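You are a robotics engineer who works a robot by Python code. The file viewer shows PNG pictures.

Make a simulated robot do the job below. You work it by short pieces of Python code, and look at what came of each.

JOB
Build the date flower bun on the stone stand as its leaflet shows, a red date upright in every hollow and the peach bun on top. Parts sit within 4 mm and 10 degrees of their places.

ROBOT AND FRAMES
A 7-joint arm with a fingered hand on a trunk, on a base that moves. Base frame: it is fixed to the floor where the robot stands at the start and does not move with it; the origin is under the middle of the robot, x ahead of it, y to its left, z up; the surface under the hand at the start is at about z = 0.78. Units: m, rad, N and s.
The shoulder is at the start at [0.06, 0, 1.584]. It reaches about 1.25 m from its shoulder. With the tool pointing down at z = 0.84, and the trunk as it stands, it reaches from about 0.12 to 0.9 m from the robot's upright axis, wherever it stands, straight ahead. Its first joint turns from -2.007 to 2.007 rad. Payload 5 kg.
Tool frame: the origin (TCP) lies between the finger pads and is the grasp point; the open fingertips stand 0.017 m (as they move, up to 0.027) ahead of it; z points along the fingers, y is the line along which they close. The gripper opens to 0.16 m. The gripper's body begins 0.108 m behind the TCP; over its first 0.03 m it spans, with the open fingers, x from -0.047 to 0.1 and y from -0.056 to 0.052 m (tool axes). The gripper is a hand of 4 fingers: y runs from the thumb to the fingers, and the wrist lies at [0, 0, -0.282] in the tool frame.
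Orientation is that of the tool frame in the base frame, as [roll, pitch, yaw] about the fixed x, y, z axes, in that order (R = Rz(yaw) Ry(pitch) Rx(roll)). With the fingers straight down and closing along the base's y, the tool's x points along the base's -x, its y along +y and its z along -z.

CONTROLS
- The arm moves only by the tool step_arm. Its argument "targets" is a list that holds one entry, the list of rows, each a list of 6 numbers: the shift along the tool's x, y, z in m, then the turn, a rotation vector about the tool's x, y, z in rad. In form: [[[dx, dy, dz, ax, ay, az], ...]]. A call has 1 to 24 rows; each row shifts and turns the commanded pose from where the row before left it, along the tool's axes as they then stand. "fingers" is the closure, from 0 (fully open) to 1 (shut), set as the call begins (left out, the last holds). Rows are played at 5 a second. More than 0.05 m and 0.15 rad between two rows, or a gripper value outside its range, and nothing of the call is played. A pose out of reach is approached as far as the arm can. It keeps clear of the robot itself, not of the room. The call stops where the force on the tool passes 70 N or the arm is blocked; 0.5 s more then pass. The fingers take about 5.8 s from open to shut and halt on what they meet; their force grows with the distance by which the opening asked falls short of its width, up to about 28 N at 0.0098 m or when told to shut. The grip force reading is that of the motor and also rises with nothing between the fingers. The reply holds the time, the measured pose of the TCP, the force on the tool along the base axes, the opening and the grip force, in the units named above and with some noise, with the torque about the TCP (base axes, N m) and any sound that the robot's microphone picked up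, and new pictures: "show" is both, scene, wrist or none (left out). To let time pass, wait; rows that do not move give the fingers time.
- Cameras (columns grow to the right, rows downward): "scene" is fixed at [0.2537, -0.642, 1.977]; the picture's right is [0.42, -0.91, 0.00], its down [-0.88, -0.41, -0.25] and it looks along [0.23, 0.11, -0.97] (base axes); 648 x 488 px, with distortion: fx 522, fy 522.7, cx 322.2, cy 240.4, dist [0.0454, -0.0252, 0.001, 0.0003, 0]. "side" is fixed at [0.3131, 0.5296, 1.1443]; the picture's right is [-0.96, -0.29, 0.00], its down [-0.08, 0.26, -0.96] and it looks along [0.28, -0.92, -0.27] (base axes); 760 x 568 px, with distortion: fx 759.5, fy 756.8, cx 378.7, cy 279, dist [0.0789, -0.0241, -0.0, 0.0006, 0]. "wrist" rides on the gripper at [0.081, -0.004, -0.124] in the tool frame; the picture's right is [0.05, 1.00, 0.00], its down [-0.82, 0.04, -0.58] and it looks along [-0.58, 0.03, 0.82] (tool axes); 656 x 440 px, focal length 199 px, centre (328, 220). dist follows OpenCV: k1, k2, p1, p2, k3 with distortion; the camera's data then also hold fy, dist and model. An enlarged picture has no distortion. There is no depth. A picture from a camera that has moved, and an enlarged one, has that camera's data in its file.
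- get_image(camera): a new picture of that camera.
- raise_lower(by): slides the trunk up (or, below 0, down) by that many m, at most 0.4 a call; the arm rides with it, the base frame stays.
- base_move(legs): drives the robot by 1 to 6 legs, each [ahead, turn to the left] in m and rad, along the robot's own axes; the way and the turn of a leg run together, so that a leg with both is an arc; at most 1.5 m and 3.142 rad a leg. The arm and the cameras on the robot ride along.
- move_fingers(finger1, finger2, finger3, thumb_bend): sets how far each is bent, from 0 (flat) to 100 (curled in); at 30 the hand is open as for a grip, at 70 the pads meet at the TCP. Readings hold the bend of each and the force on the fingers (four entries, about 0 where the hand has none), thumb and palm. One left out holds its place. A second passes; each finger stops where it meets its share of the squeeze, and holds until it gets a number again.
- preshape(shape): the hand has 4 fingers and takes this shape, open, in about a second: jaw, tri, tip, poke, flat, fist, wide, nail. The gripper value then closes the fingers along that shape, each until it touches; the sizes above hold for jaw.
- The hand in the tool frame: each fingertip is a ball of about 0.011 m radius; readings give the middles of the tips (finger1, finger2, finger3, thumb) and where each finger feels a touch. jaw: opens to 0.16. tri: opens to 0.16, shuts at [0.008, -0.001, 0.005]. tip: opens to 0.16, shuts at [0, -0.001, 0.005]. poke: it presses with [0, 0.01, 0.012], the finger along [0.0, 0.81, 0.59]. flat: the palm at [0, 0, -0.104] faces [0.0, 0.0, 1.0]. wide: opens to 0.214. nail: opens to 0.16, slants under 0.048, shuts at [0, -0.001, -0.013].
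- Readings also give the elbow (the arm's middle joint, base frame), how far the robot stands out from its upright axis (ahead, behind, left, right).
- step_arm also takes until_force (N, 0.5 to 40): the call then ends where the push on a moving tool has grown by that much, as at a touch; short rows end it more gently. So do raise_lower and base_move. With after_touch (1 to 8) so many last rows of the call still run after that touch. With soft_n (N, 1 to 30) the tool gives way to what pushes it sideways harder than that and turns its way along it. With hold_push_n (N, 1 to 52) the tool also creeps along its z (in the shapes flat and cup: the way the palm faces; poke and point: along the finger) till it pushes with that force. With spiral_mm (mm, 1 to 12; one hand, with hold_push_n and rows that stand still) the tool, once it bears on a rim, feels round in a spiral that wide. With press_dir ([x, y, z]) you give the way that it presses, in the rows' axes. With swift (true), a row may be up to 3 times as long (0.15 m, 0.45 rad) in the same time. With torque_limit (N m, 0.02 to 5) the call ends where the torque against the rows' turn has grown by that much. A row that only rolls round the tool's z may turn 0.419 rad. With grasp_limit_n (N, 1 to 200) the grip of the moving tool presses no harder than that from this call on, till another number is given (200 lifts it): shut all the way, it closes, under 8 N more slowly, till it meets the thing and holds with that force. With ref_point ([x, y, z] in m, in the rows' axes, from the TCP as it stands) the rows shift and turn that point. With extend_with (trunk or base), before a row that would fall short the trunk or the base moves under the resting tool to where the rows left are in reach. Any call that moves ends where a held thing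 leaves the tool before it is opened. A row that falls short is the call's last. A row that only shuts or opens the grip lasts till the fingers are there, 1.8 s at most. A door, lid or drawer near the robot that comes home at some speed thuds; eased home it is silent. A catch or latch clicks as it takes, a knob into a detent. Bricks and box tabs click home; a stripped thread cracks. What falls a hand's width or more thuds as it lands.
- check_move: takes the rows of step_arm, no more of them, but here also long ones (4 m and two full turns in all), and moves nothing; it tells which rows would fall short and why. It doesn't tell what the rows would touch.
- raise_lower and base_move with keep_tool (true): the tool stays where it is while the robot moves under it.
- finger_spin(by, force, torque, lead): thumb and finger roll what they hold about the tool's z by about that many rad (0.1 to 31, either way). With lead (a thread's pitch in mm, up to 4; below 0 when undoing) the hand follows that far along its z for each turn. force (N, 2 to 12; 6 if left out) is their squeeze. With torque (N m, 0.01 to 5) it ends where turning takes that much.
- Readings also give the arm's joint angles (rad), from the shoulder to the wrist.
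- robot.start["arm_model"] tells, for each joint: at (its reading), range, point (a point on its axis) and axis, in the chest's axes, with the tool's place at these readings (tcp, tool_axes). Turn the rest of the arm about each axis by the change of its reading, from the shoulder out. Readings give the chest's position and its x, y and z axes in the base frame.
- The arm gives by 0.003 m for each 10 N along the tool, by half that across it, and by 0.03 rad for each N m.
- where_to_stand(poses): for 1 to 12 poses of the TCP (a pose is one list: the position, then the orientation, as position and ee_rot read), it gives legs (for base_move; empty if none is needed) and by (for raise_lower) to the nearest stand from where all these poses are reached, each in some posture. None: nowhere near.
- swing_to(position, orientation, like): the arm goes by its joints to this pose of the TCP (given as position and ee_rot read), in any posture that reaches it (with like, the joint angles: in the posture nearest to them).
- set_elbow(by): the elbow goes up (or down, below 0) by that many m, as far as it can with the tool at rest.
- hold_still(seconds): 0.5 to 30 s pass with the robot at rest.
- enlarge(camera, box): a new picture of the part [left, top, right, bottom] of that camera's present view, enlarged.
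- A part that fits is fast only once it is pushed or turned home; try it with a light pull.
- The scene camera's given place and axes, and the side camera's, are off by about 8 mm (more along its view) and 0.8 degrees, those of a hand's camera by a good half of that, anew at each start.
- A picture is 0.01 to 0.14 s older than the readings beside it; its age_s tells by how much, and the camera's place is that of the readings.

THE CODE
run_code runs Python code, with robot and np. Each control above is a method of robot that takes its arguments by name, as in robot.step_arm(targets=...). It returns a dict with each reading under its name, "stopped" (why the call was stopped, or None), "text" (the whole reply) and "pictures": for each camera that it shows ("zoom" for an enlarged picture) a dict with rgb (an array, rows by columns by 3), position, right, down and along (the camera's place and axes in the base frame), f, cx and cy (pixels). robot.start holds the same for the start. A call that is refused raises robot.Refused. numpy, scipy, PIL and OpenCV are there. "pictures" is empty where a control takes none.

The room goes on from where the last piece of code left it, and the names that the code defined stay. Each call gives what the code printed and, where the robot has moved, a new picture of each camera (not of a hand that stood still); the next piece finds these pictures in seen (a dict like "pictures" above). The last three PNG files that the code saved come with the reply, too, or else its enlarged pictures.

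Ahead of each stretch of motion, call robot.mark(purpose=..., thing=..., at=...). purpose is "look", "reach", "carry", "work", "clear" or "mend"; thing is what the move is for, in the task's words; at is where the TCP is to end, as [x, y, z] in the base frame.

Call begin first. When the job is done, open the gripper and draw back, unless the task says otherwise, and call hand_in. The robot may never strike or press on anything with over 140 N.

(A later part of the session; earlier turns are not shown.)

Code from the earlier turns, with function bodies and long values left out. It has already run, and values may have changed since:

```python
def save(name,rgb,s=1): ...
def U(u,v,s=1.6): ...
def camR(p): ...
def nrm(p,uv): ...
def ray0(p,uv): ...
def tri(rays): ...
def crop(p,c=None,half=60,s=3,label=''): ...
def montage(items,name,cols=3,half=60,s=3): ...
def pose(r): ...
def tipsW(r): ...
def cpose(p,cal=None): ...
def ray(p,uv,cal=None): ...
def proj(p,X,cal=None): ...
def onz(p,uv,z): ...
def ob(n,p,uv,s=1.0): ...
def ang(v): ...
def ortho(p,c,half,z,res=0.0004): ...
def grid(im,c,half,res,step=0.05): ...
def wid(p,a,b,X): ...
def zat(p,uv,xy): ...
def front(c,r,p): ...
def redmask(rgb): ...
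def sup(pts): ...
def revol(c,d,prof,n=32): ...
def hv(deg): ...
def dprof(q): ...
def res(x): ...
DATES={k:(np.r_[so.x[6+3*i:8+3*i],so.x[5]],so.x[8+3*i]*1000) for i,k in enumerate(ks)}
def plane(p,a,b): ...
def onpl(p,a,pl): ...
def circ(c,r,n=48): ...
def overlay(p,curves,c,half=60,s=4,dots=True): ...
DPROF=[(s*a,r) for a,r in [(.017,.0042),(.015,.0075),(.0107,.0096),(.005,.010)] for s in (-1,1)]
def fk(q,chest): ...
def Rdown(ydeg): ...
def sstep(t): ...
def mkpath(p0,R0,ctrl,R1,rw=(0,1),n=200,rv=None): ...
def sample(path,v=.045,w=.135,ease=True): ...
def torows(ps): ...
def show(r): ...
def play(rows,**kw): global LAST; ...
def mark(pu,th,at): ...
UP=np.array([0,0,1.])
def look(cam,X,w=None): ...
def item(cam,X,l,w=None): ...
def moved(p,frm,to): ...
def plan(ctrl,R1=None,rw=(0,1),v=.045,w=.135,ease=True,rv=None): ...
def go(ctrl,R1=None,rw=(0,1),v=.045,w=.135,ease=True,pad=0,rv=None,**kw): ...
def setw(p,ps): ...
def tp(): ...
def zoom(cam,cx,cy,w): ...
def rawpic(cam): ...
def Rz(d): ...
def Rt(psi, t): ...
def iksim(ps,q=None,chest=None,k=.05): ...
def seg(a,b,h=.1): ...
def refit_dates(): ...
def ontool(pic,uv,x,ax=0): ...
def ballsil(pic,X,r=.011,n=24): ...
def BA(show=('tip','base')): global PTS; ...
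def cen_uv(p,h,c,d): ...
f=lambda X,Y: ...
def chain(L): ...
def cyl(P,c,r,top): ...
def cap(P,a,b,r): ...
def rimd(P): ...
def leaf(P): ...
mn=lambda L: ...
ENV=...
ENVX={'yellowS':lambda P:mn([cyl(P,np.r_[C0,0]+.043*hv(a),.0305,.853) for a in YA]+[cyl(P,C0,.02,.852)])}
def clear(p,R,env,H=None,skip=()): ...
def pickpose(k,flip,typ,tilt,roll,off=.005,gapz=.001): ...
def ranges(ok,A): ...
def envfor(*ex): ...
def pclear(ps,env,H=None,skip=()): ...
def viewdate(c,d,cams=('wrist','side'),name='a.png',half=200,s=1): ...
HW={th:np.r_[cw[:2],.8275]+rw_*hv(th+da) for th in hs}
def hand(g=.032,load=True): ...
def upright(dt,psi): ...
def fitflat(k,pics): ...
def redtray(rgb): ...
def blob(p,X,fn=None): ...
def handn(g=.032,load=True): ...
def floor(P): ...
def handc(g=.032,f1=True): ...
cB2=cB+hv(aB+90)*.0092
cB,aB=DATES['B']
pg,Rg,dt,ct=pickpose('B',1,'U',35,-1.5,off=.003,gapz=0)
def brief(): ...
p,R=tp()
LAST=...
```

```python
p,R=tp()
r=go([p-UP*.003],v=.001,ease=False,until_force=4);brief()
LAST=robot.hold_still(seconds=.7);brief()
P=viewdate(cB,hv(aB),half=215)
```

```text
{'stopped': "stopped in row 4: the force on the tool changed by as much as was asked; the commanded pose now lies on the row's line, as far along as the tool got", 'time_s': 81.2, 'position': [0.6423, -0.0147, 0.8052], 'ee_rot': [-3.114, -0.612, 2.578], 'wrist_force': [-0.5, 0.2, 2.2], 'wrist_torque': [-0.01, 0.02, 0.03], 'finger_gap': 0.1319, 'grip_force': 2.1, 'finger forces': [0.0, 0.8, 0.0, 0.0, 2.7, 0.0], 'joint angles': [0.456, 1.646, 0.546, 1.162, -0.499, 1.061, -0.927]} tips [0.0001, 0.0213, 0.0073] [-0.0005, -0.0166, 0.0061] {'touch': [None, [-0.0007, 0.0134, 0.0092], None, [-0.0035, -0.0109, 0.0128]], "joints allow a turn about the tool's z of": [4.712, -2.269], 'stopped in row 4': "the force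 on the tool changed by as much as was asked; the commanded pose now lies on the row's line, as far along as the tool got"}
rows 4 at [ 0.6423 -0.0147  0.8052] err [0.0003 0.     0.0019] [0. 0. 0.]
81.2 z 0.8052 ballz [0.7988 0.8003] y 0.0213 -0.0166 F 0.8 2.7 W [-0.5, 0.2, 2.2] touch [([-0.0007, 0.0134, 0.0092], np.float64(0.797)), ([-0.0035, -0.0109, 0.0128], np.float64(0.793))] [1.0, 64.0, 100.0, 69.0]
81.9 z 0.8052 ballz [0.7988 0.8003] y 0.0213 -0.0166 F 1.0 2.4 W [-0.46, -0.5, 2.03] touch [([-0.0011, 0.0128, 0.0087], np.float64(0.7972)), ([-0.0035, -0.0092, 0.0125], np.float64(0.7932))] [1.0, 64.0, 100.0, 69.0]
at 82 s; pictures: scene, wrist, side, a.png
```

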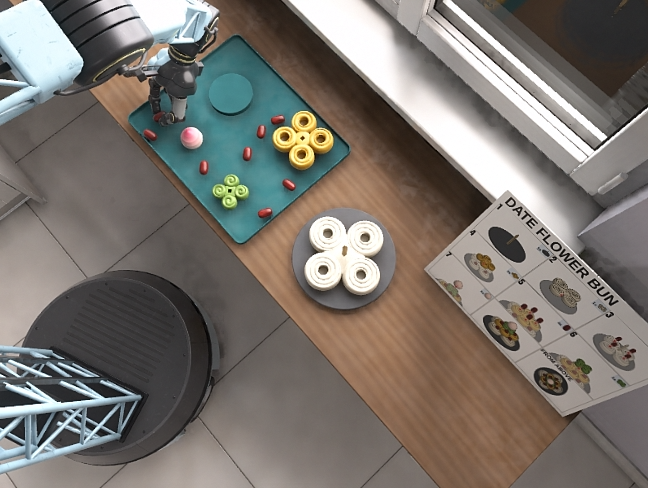

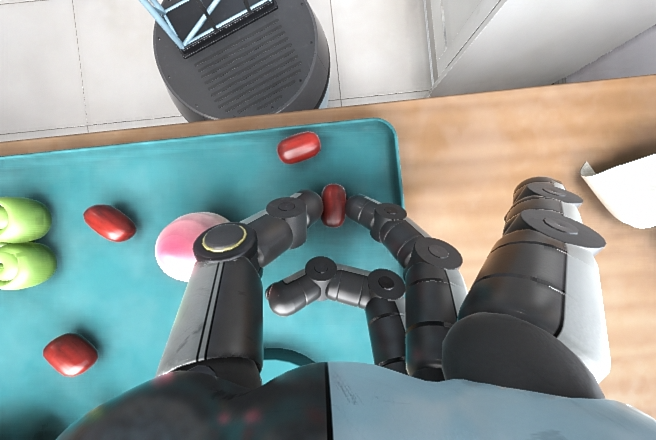

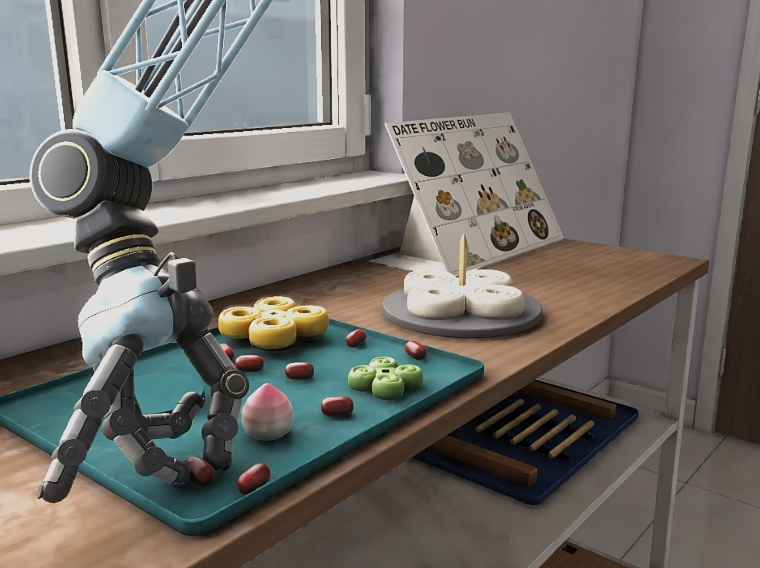

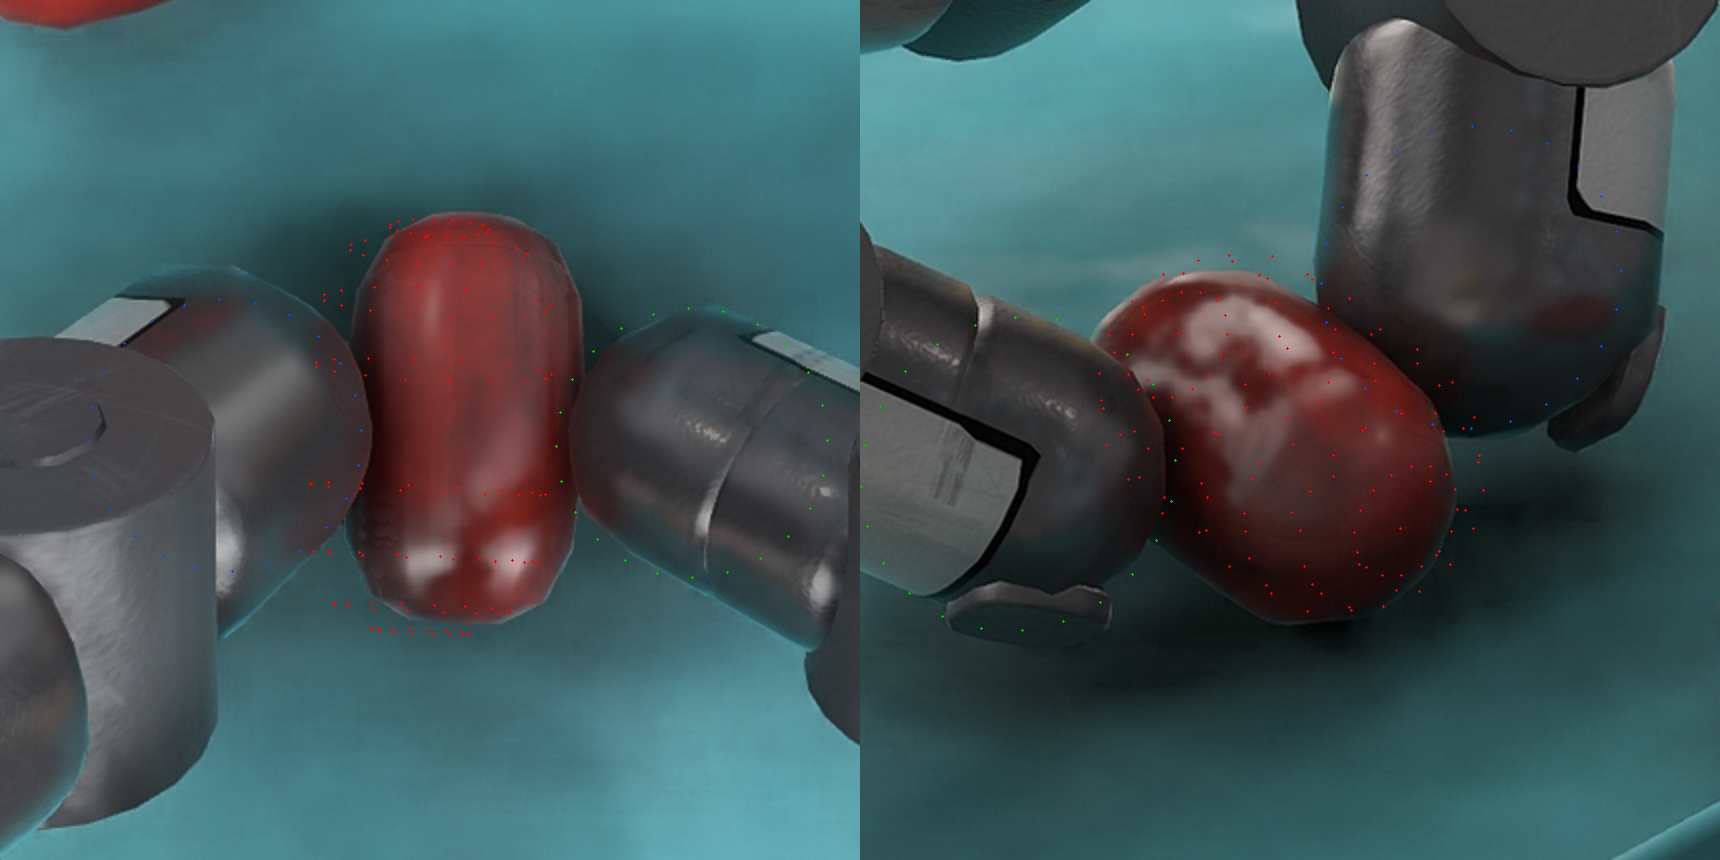

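```python
p,R=tp();cB2=cB+hv(aB+90)*.003+hv(aB+180)*.0008;CT=R.T@(cB2-p);DT=R.T@hv(aB+180)
mark('carry','red date',HW[153.5]+UP*.015)
snap=lambda:zoom('wrist',333,205,110)['rgb'][60:380,180:480]
S=[snap()]
r=go([p+UP*.011],v=.004,ease=False);brief();S.append(snap())
for i in range(2):
    LAST=robot.hold_still(seconds=.6);brief();S.append(snap())
save('b.png',np.hstack(S),1.5)
p,R=tp();P=viewdate(p+R@CT,R@DT,half=215)
```

```text
{'stopped': None, 'time_s': 82.7, 'position': [0.642, -0.0149, 0.815], 'ee_rot': [-3.114, -0.609, 2.577], 'wrist_force': [0.3, 0.6, -0.1], 'wrist_torque': [-0.02, -0.01, 0.02], 'finger_gap': 0.1318, 'grip_force': 0.8, 'finger forces': [0.1, 0.8, 0.1, 0.0, 0.8, 0.0], 'joint angles': [0.459, 1.625, 0.548, 1.189, -0.496, 1.056, -0.92]} tips [0.0001, 0.0213, 0.0073] [-0.0005, -0.0166, 0.0061] {'touch': [None, [-0.0008, 0.0128, 0.0085], None, [-0.0019, -0.0063, 0.0095]], "joints allow a turn about the tool's z of": [4.712, -2.269]}
rows 3 at [ 0.642  -0.0149  0.815 ] err [-0.0003 -0.0001 -0.0012] [-0.0016 -0.0025 -0.001 ]
82.7 z 0.815 ballz [0.8086 0.8101] y 0.0213 -0.0166 F 0.8 0.8 W [0.3, 0.6, -0.1] touch [([-0.0008, 0.0128, 0.0085], np.float64(0.8073)), ([-0.0019, -0.0063, 0.0095], np.float64(0.8063))] [1.0, 64.0, 100.0, 69.0]
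83.3 z 0.8148 ballz [0.8084 0.8099] y 0.0213 -0.0166 F 0.8 0.8 W [-0.32, 0.24, -0.24] touch [([-0.0013, 0.0124, 0.0088], np.float64(0.8066)), ([-0.0022, -0.0055, 0.0095], np.float64(0.8059))] [1.0, 64.0, 100.0, 69.0]
83.9 z 0.8148 ballz [0.8084 0.8099] y 0.0213 -0.0166 F 0.8 0.7 W [0.06, 0.19, -0.3] touch [([-0.001, 0.013, 0.0084], np.float64(0.8071)), ([-0.0024, -0.0058, 0.0093], np.float64(0.8059))] [1.0, 64.0, 100.0, 69.0]
at 84 s; pictures: scene, wrist, side, b.png, a.png
```

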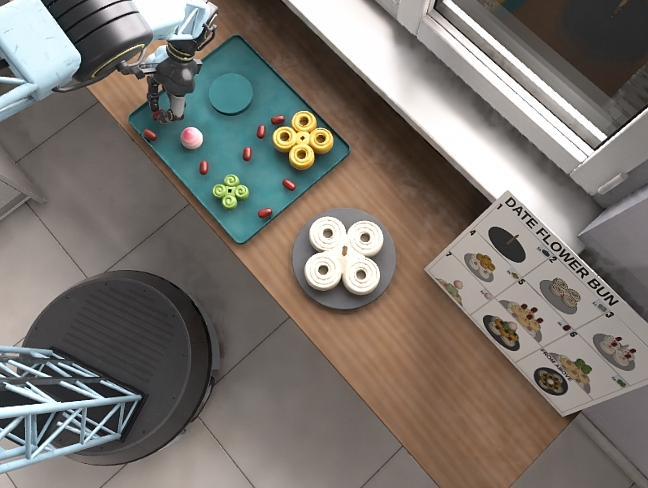

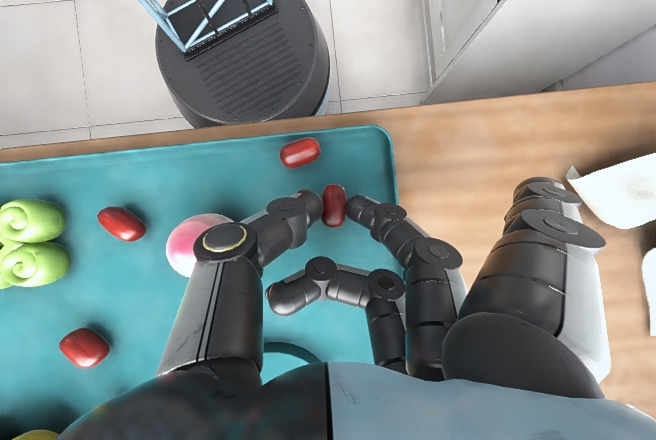

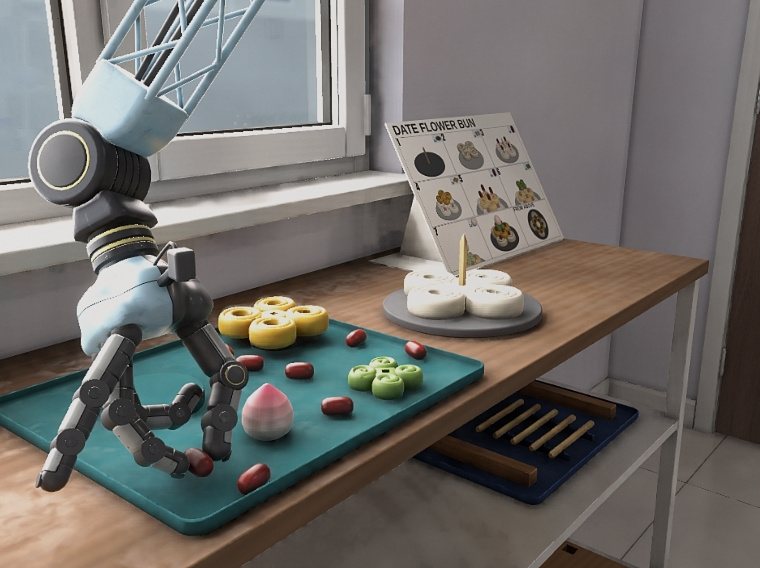

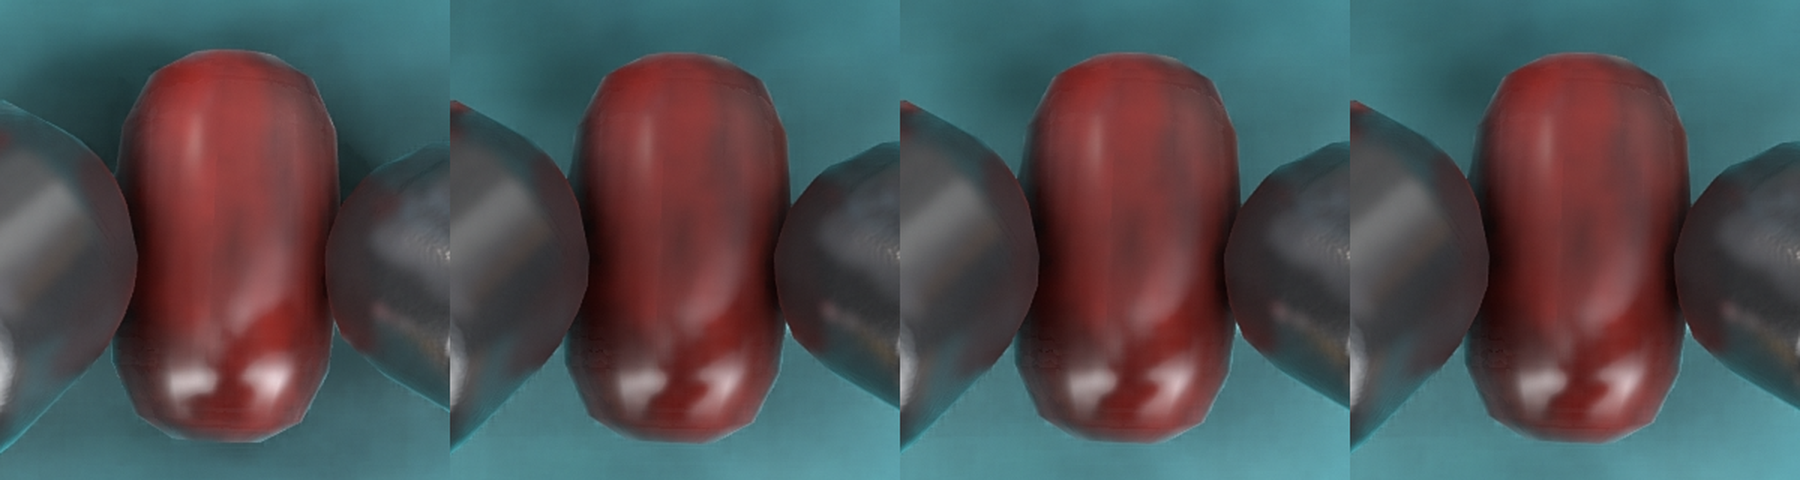

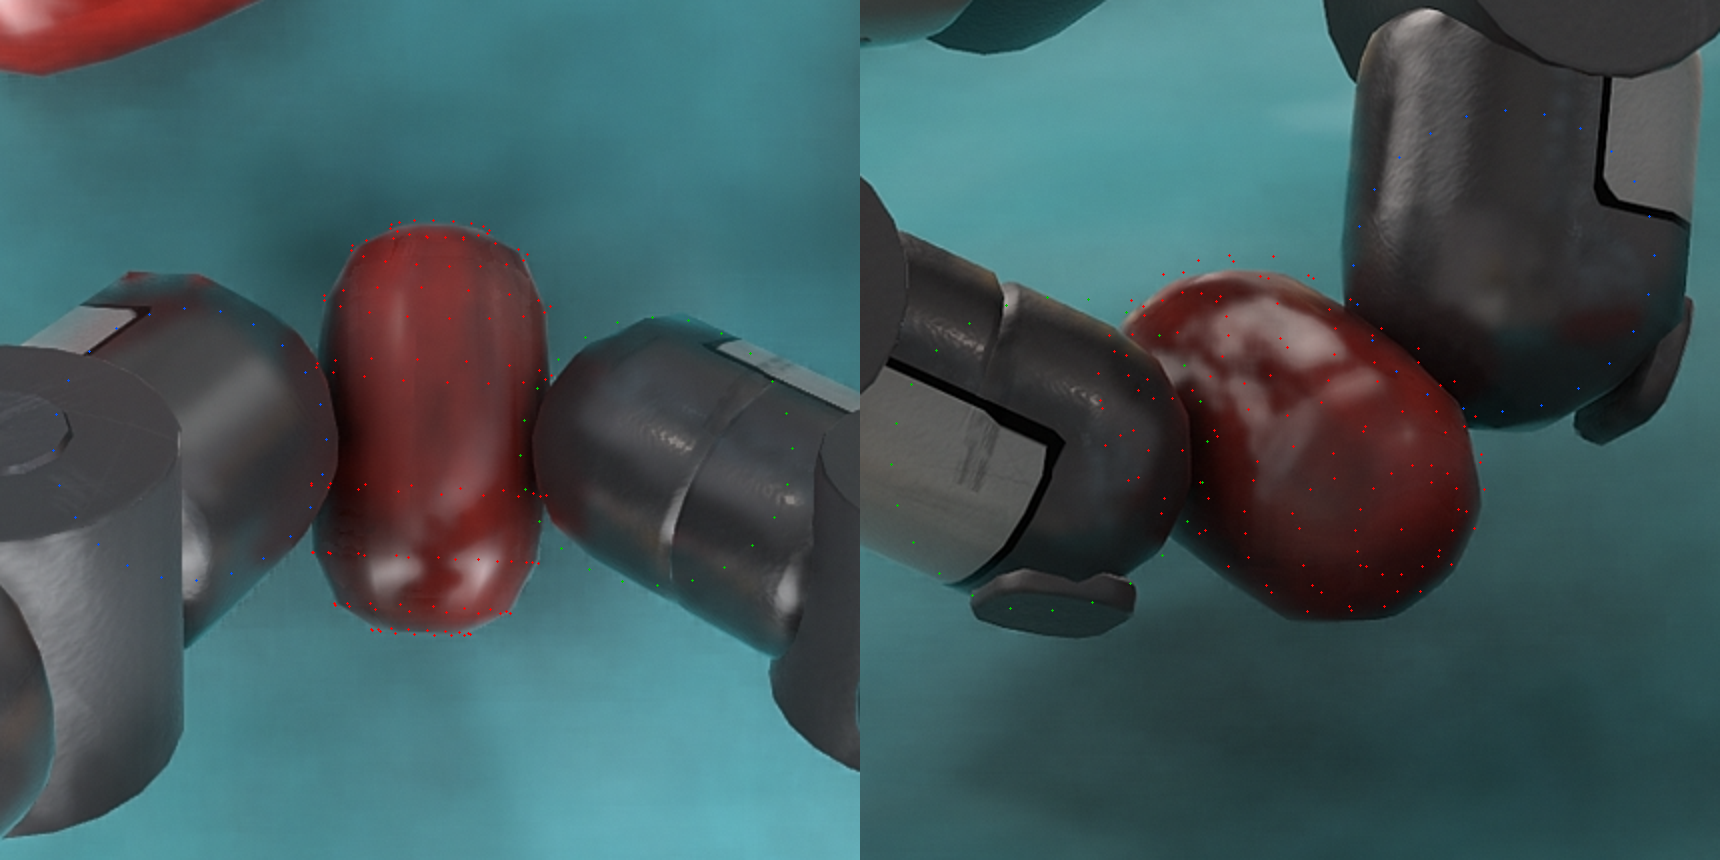

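```python
p,R=tp();CT=CT+R.T@(-UP*.0007)
Rq=upright(DT,175);pq=HW[153.5]+UP*(.017+.012)-Rq@CT
ctrl=[p+UP*.09,p+UP*.11+[0,-.06,0],pq+UP*.06+[.02,.02,0],pq]
ps=plan(ctrl,Rq,rw=(.08,.92),v=.035);print(pclear(ps,envfor('dB'),handc(.018),('floor',)));cm=robot.check_move(targets=[torows(ps)])['text'];print(cm)
if cm.startswith('every'):
    mark('carry','red date',pq-UP*.02)
    r=go(ctrl,Rq,rw=(.08,.92),v=.035);brief();S.append(snap());save('b.png',np.hstack(S[-2:]),1.5)
    p,R=tp();P=viewdate(p+R@CT,R@DT,cams=('wrist','side','scene'),half=150)
```

```text
(17.1, 'tht', 'whiteS', 'row 21/21')
every row is in reach
fingertips at the last pose, as now bent (base frame): [[0.427, -0.413, 0.849], [0.453, -0.519, 0.861], [0.418, -0.563, 0.92], [0.448, -0.558, 0.862]]
{'stopped': None, 'time_s': 88.6, 'position': [0.4443, -0.5396, 0.8642], 'ee_rot': [-3.135, 0.957, 3.057], 'wrist_force': [-0.1, 1.2, 0.4], 'wrist_torque': [0.01, 0.01, -0.01], 'finger_gap': 0.1322, 'grip_force': 0.6, 'finger forces': [0.1, 0.8, 0.0, 0.0, 0.8, 0.0], 'joint angles': [0.771, 1.6, -0.548, 1.693, -0.826, -1.445, -1.258]} tips [0.0001, 0.0213, 0.0073] [-0.0005, -0.0166, 0.0061] {'touch': [None, [-0.0011, 0.0121, 0.0091], None, [-0.0025, -0.0066, 0.0088]], "joints allow a turn about the tool's z of": [4.712, -1.92]}
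rows 21 at [ 0.4443 -0.5396  0.8642] err [-0.0004  0.0015  0.0022] [-0.0016  0.0018 -0.0027]
88.6 z 0.8642 ballz [0.8598 0.8612] y 0.0213 -0.0166 F 0.8 0.8 W [-0.1, 1.2, 0.4] touch [([-0.0011, 0.0121, 0.0091], np.float64(0.8598)), ([-0.0025, -0.0066, 0.0088], np.float64(0.8612))] [1.0, 64.0, 100.0, 69.0]
at 89 s; pictures: scene, wrist, side, b.png, a.png
```

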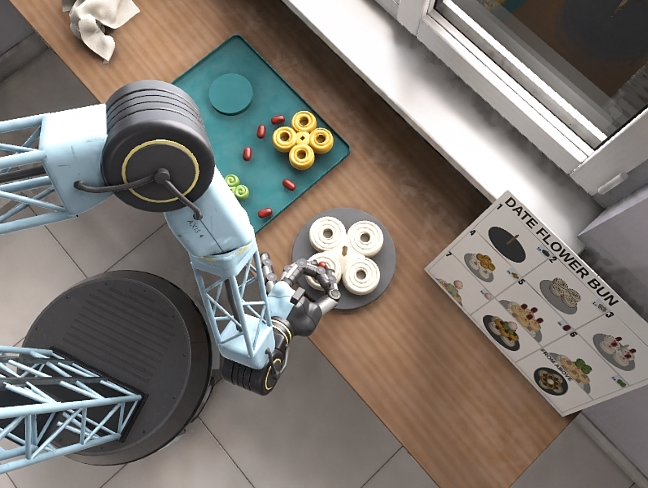

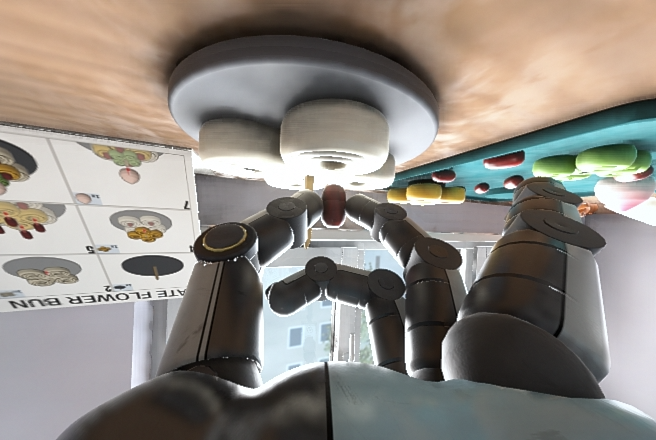

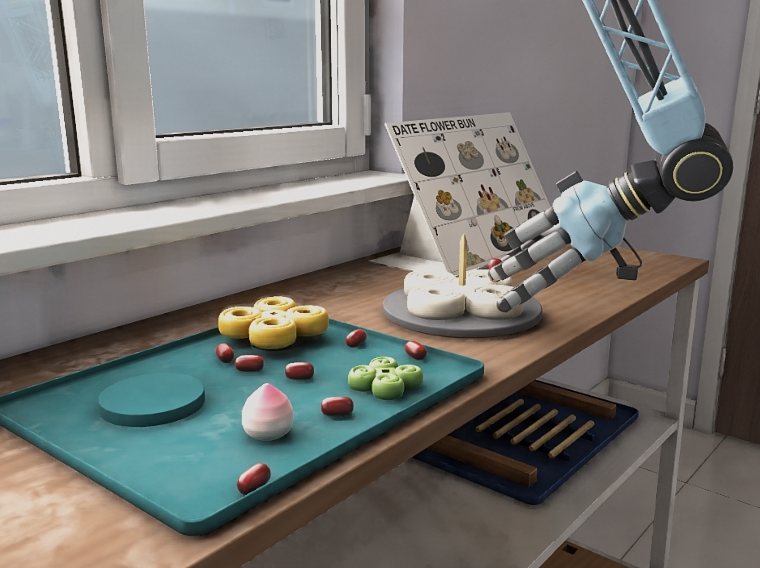

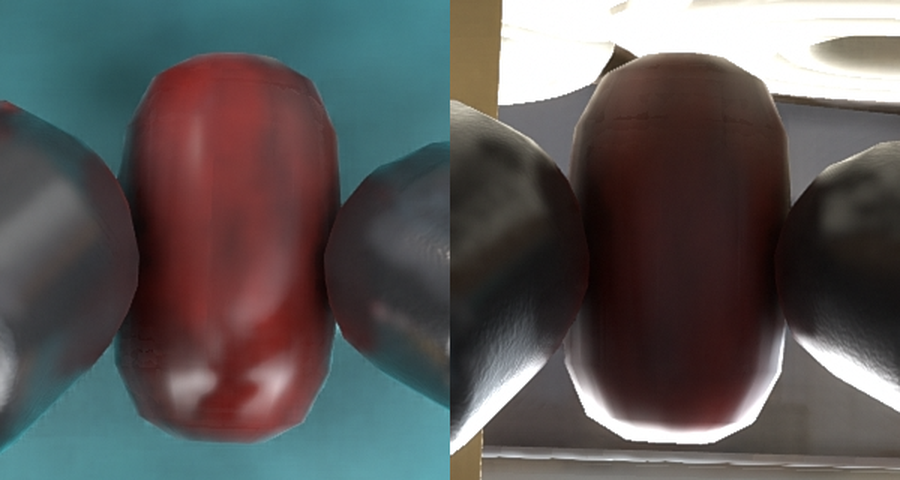

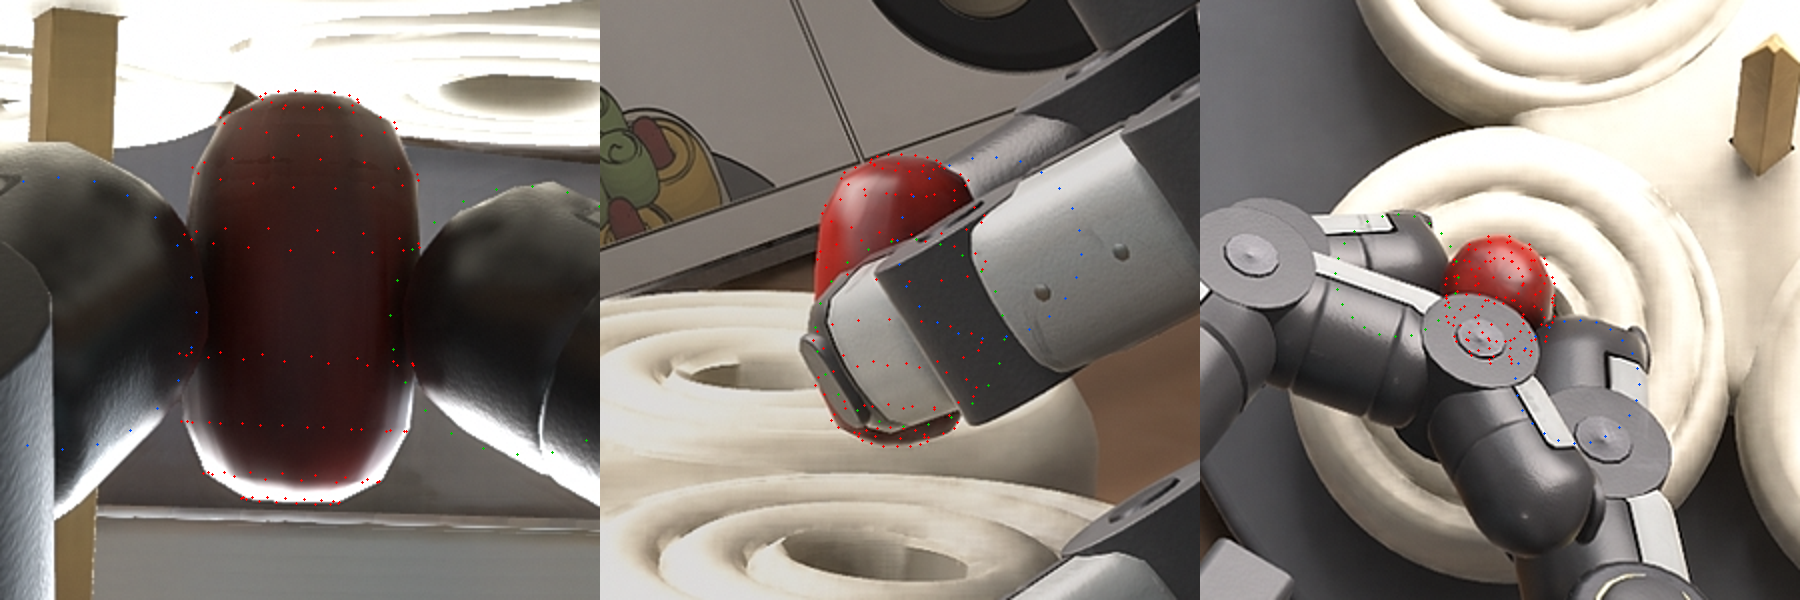

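```python
def datew(): p,R=tp();return p+R@CT,R@DT
def viewplace(H,name='a.png',half=150):
    c,d=datew();ims=[]
    for cam in('wrist','side','scene'):
        X=(c+H)/2 if cam!='scene' else H;q=look(cam,X,{'wrist':170,'side':126,'scene':108}[cam])
        ims.append(overlay(q,[revol(c,d,DPROF,12),circ(H-UP*.001,.011,24)],X,half,2))
    save(name,np.hstack(ims));print('date-hollow',(c-H).round(4),'tilt',d.round(3))
def lowerto(H,dz,Rq,v=.004,**kw):
    p,R=tp();t=H+UP*dz-Rq@CT
    return go([np.r_[t[:2],p[2]*.6+t[2]*.4],t],Rq,v=v,**kw)
H=HW[153.5]
r=lowerto(H,.0185,Rq,pad=1);brief();viewplace(H)
```

```text
{'stopped': None, 'time_s': 90.1, 'position': [0.4458, -0.5422, 0.8523], 'ee_rot': [-3.135, 0.957, 3.057], 'wrist_force': [0.2, -0.2, 0.7], 'wrist_torque': [0.01, 0.03, 0.0], 'finger_gap': 0.1322, 'grip_force': 0.7, 'finger forces': [0.1, 0.8, 0.0, 0.0, 0.8, 0.0], 'joint angles': [0.777, 1.62, -0.543, 1.665, -0.819, -1.435, -1.257]} tips [0.0001, 0.0213, 0.0073] [-0.0005, -0.0166, 0.0061] {'touch': [None, [-0.0012, 0.0127, 0.0094], None, [-0.0019, -0.0059, 0.0089]], "joints allow a turn about the tool's z of": [4.712, -1.745]}
rows 6 at [ 0.4458 -0.5422  0.8523] err [ 0.0011 -0.0011  0.0008] [-0.0016  0.0018 -0.0027]
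90.1 z 0.8523 ballz [0.8479 0.8493] y 0.0213 -0.0166 F 0.8 0.8 W [0.2, -0.2, 0.7] touch [([-0.0012, 0.0127, 0.0094], np.float64(0.8478)), ([-0.0019, -0.0059, 0.0089], np.float64(0.8487))] [1.0, 64.0, 100.0, 69.0]
date-hollow [ 0.0011 -0.0012  0.0193] tilt [-0.002 -0.002 -1.   ]
at 90 s; pictures: scene, wrist, side, a.png
```

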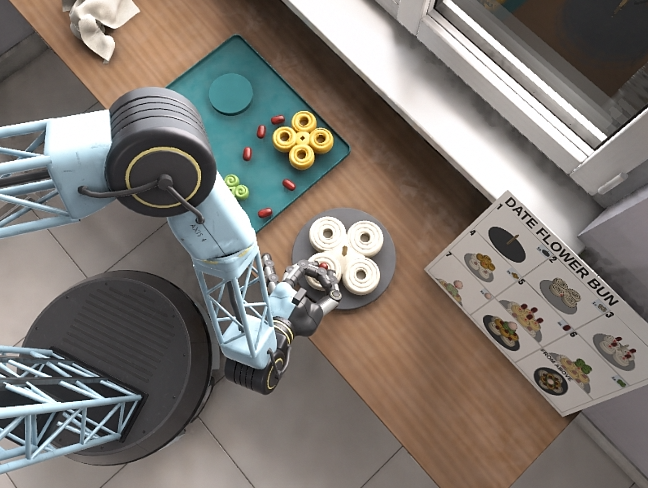

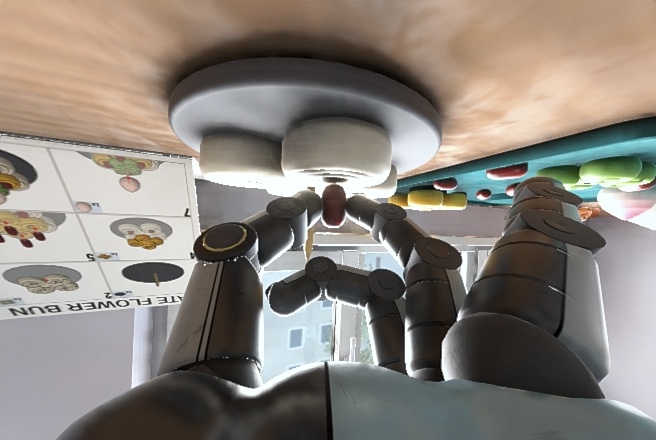

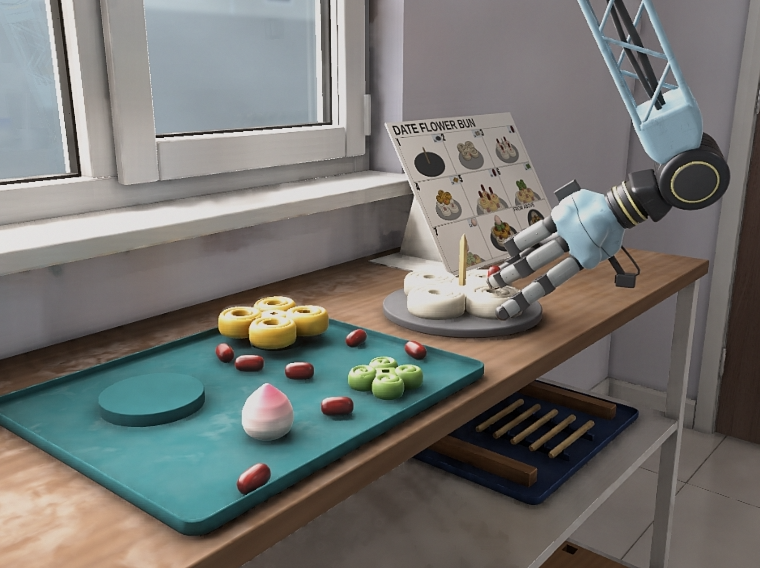

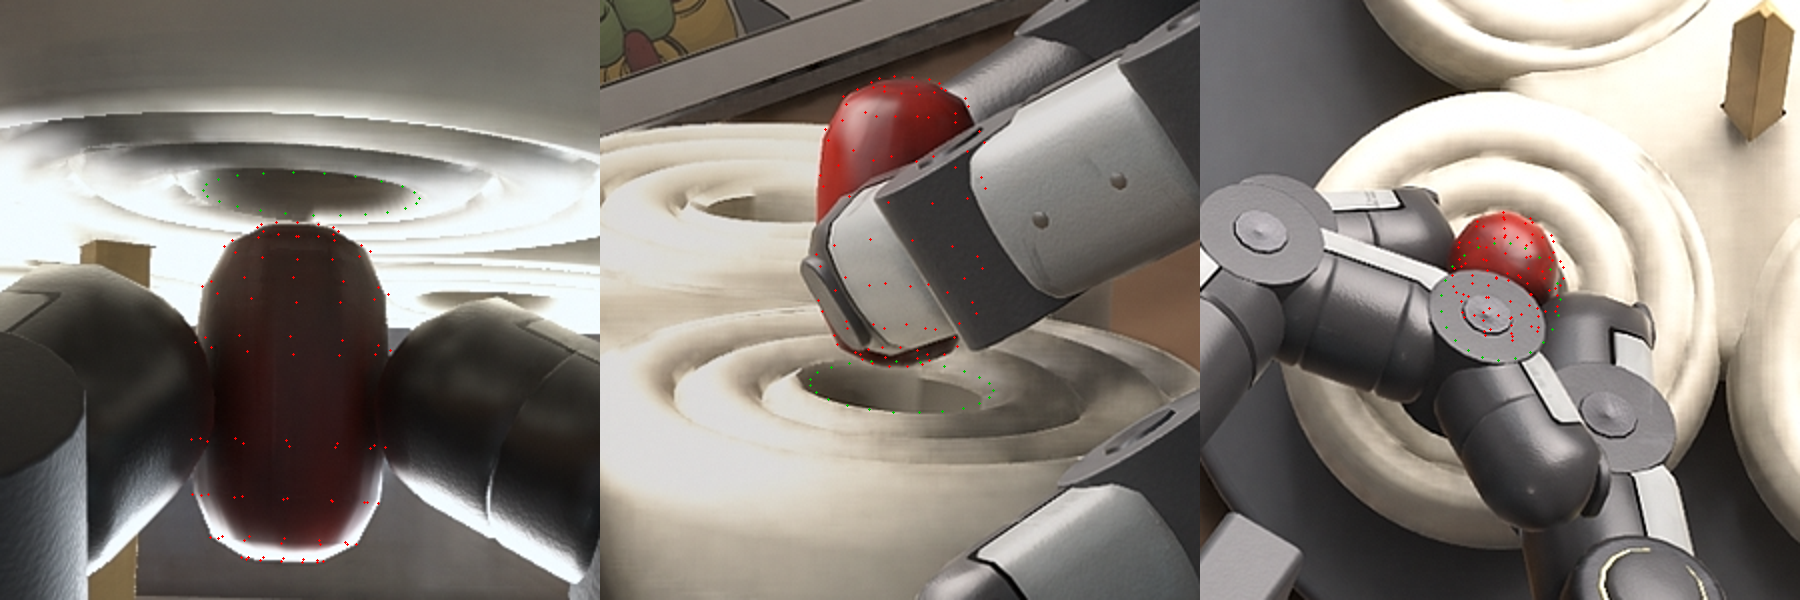

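```python
p,R=tp()
r=go([p+[-.0003,.0011,-.001],p+[-.0003,.0011,-.007]],v=.002,ease=False);brief();viewplace(H,'b.png')
mark('clear','red date',tp()[0]+UP*.05)
LAST=robot.move_fingers(finger2=61,thumb_bend=63);brief();viewplace(H)
```

```text
{'stopped': 'stopped in row 4: the held thing left the tool; the commanded pose is now the measured one', 'time_s': 91.6, 'position': [0.445, -0.5404, 0.8466], 'ee_rot': [-3.134, 0.958, 3.059], 'wrist_force': [0.4, 0.4, 2.2], 'wrist_torque': [-0.01, -0.03, 0.01], 'finger_gap': 0.1322, 'grip_force': 1.0, 'finger forces': [0.0, 0.8, 0.0, 0.0, 2.0, 0.1], 'joint angles': [0.78, 1.634, -0.538, 1.656, -0.813, -1.435, -1.262]} tips [0.0001, 0.0213, 0.0073] [-0.0005, -0.0166, 0.0061] {'touch': [None, [-0.0015, 0.0135, 0.0089], None, [0.0046, -0.014, 0.0163]], "joints allow a turn about the tool's z of": [4.712, -1.571], 'stopped in row 4': 'the held thing left the tool; the commanded pose is now the measured one'}
rows 4 at [ 0.445  -0.5404  0.8466] err [-0.0005  0.0007  0.0013] [-0.0007 -0.0009  0.0012]
91.6 z 0.8466 ballz [0.8422 0.8436] y 0.0213 -0.0166 F 0.8 2.0 W [0.4, 0.4, 2.2] touch [([-0.0015, 0.0135, 0.0089], np.float64(0.8426)), ([0.0046, -0.014, 0.0163], np.float64(0.8335))] [1.0, 64.0, 100.0, 69.0]
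date-hollow [0.0003 0.0006 0.0136] tilt [-0.001 -0.002 -1.   ]
92.9 z 0.8465 ballz [0.8423 0.8439] y 0.0252 -0.0198 F 0.1 0.6 W [-0.12, 0.36, 0.97] touch [None, ([0.0088, -0.0236, 0.0203], np.float64(0.8277))] [1.0, 63.0, 100.0, 68.0]
date-hollow [0.0003 0.0006 0.0135] tilt [-0.002 -0.003 -1.   ]
at 93 s; pictures: scene, wrist, side, b.png, a.png
```

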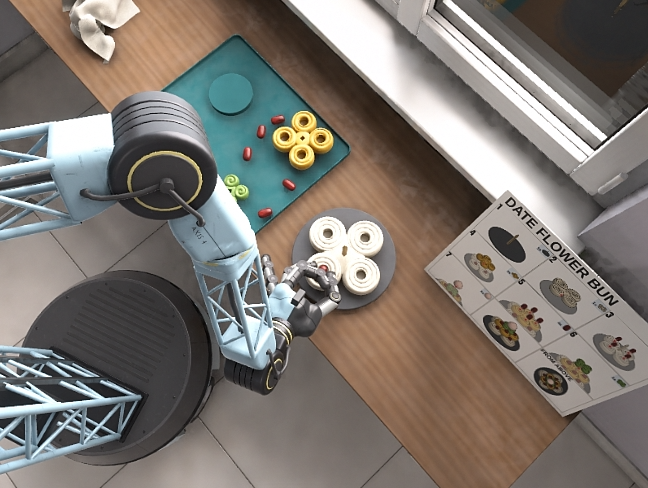

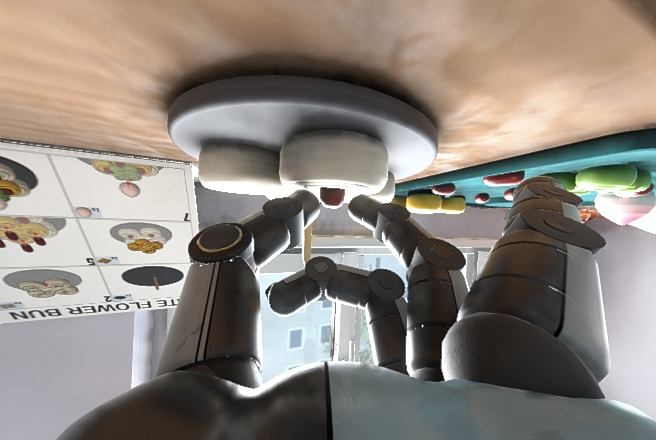

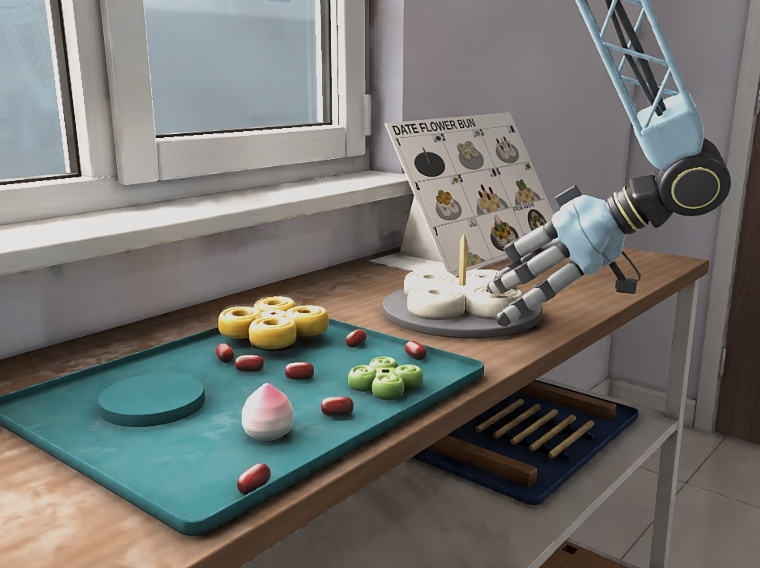

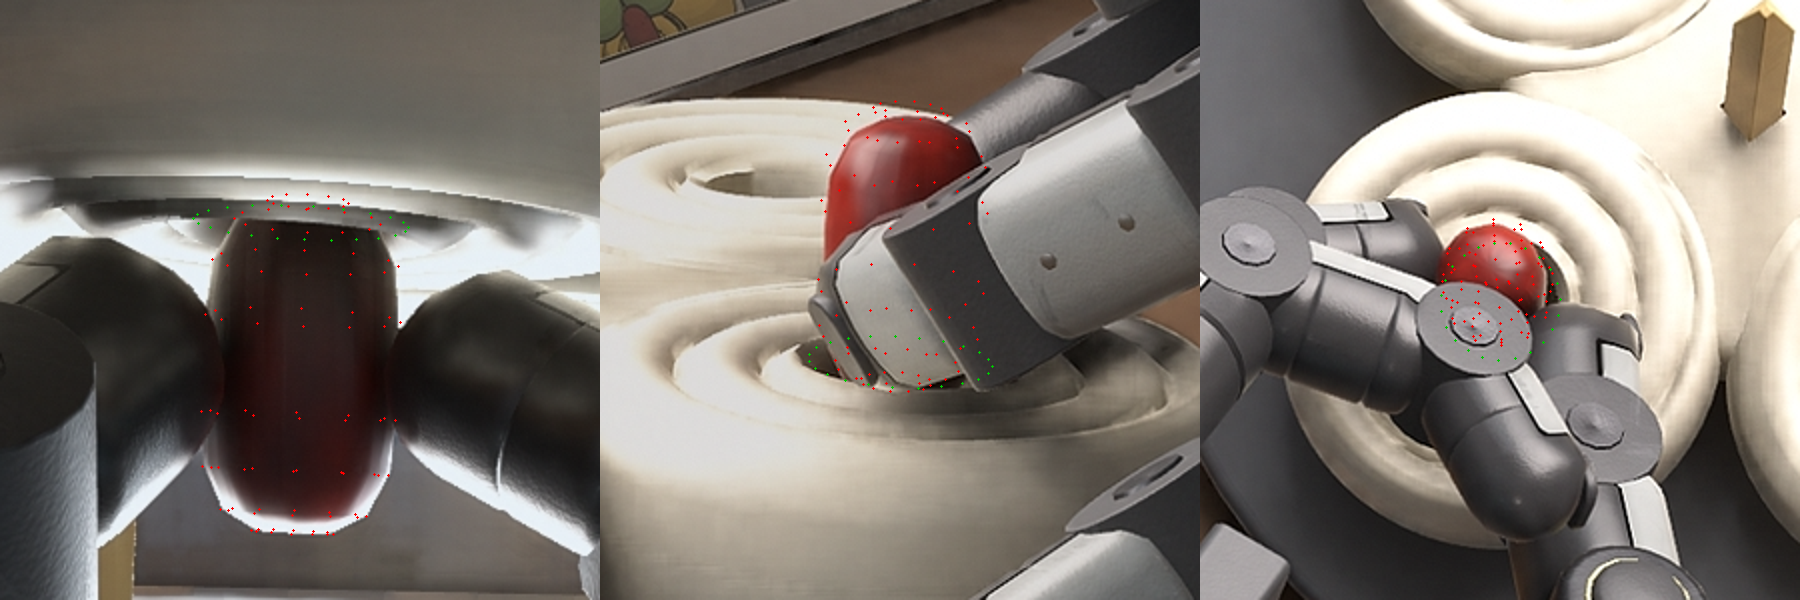

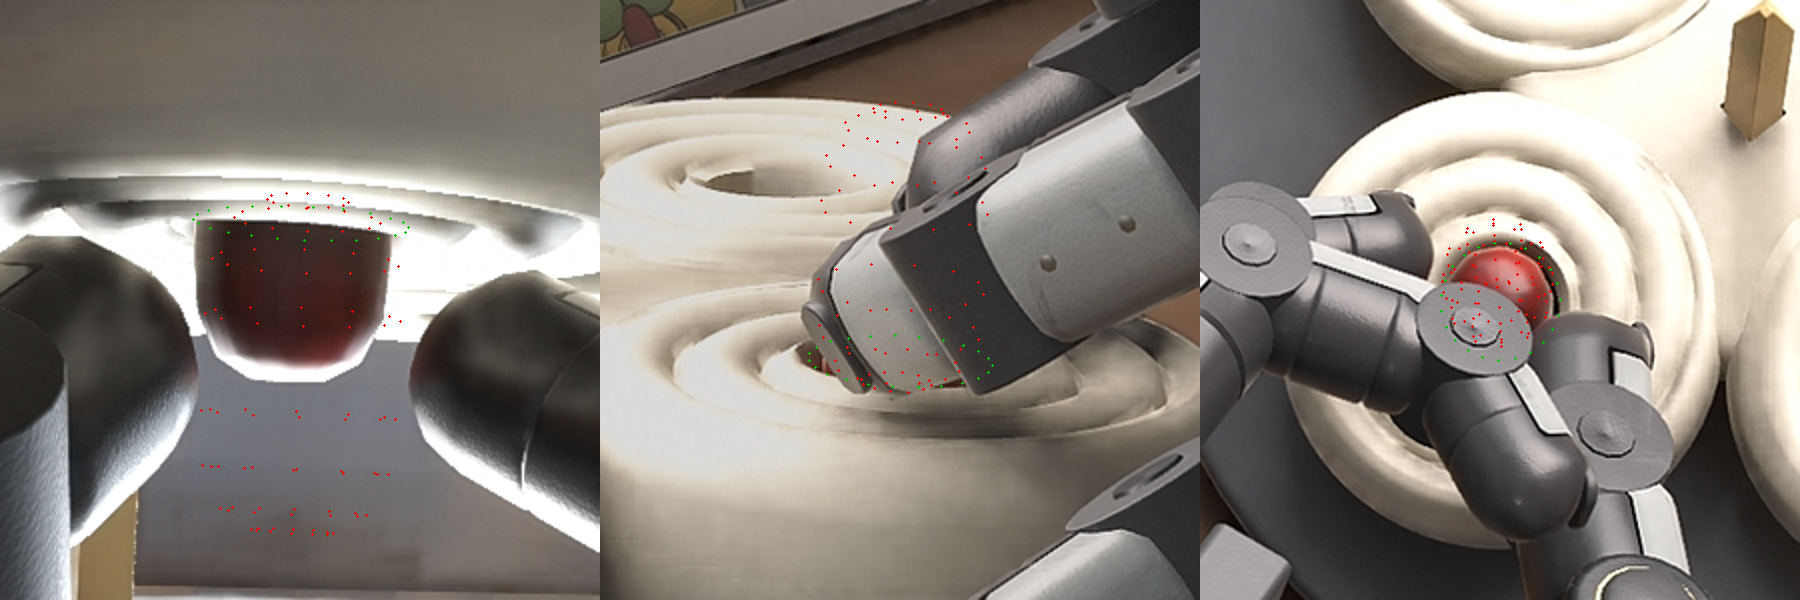

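```python
DATES.pop('B');ENV.pop('dB');ENV['w153']=ENVX['w153']
def hand(g=.03):
    s=(g-.039)/2
    H={'f2':np.r_[chain([(0,.035,-.107,.0135),(0,.058+s*.3,-.052,.015),(0,.0465+s*.9,-.014,.0135)]),[[x,.0465+s*.9,-.003,.002] for x in(-.011,.011)]],
       'f2t':np.r_[chain([(0,.0465+s*.9,-.014,.0115),(0,.0304+s,.006,.011)]),[[x,y+s,z,.001] for x in(-.005,.005) for y,z in((.029,.0185),(.038,.0135))]],
       'th':np.r_[chain([(0,-.0355,-.1045,.017),(0,-.062-s*.4,-.052,.018),(0,-.041-s,-.019,.015)]),[[x,-.041-s,-.006,.002] for x in(-.013,.013)]],
       'tht':np.r_[chain([(0,-.041-s,-.019,.013),(0,-.032-s,.005,.0125)]),[[x,y-s,z,.001] for x in(-.0072,.0072) for y,z in((-.036,.0195),(-.045,.011))]],
       'palm':handn()['palm'],'cam':chain([(.05,-.005,-.135,.01),(.094,-.005,-.137,.019)]),
       'wrist':chain([(0,0,-.17,.035),(0,0,-.22,.045),(0,0,-.282,.07)]),
       'f1':chain([(.03,.035,-.107,.0135),(.03,.079,-.062,.015),(.03,.107,-.032,.014),(.03,.125,-.015,.012)]),
       'f3':chain([(-.03,.035,-.107,.0135),(-.03,.035,-.047,.016),(-.03,-.003,-.035,.016),(-.03,-.026,-.052,.012)])}
    return H
HAND=hand()
def chk(ps): return robot.check_move(targets=[torows(ps)])['text'].split('fingertips')[0].strip()
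def thin(ps,n): return [ps[i] for i in np.linspace(0,len(ps)-1,n+1).round().astype(int)]
D_=dict(DATES)
for k,flip,sh,th,ln in [('A',1,.032*hv(-9.4),243.5,222),('H',1,.022*hv(44.5),63.5,95),('C',0,.0*hv(0),-26.5,50),('D',1,.012*hv(109),243.5,222),('G',1,.02*hv(168.5),243.5,222)]:
    DATES[k]=(D_[k][0]+sh,D_[k][1])
    for tilt in(30,35,42):
        pg,Rg,dt,ct=pickpose(k,flip,'U',tilt,-2,gapz=0);Rq=upright(dt,ln);pq=HW[th]+UP*.012-Rq@ct
        print(k,tilt,clear(pg,Rg,envfor('d'+k),skip=('floor',)),clear(pq,Rq,envfor('d'+k),skip=('whiteS',)))
        if tilt==35: print('    ',chk(thin(seg(tp(),(pg,Rg)),10)+thin(seg((pg,Rg),(pq,Rq)),12)[1:]))
    DATES[k]=D_[k]
```

```text
A 30 (0.00419591433434734, 'f2t', 'rim') (0.009241669750802319, 'th', 'whiteS')
A 35 (0.0032001698177696984, 'f2', 'rim') (0.010660364224104659, 'th', 'whiteS')
     every row is in reach
A 42 (0.0011321274791770497, 'f2', 'rim') (0.012699553938741339, 'th', 'whiteS')
H 30 (-0.0016664910011046775, 'tht', 'rim') (0.009241669750802319, 'th', 'whiteS')
H 35 (-0.0017922716273432984, 'tht', 'rim') (0.010660364224104548, 'th', 'whiteS')
     every row is in reach
H 42 (-0.0017720427087326903, 'f3', 'dG') (0.012699553938741339, 'th', 'whiteS')
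C 30 (0.003316777062632772, 'f2', 'green') (0.009241669750802319, 'th', 'whiteS')
C 35 (0.000719045628122212, 'f3', 'green') (0.010660364224104659, 'th', 'whiteS')
     every row is in reach
C 42 (-0.0058949371591309335, 'f3', 'green') (0.012699553938741339, 'th', 'whiteS')
D 30 (0.0027036993484721022, 'f1', 'peach') (0.009241669750802319, 'th', 'whiteS')
D 35 (0.001101542394895988, 'f1', 'peach') (0.010660364224104548, 'th', 'whiteS')
     every row is in reach
D 42 (-0.0013928270417081848, 'f1', 'peach') (0.012699553938741228, 'th', 'whiteS')
G 30 (0.0026558061997300868, 'th', 'yellow') (0.009241669750802319, 'th', 'whiteS')
G 35 (0.00220473133109517, 'th', 'yellow') (0.010660364224104548, 'th', 'whiteS')
     every row is in reach
G 42 (0.001313839489055283, 'th', 'yellow') (0.01269955393874145, 'th', 'whiteS')
at 93 s; pictures: scene, wrist, side
```

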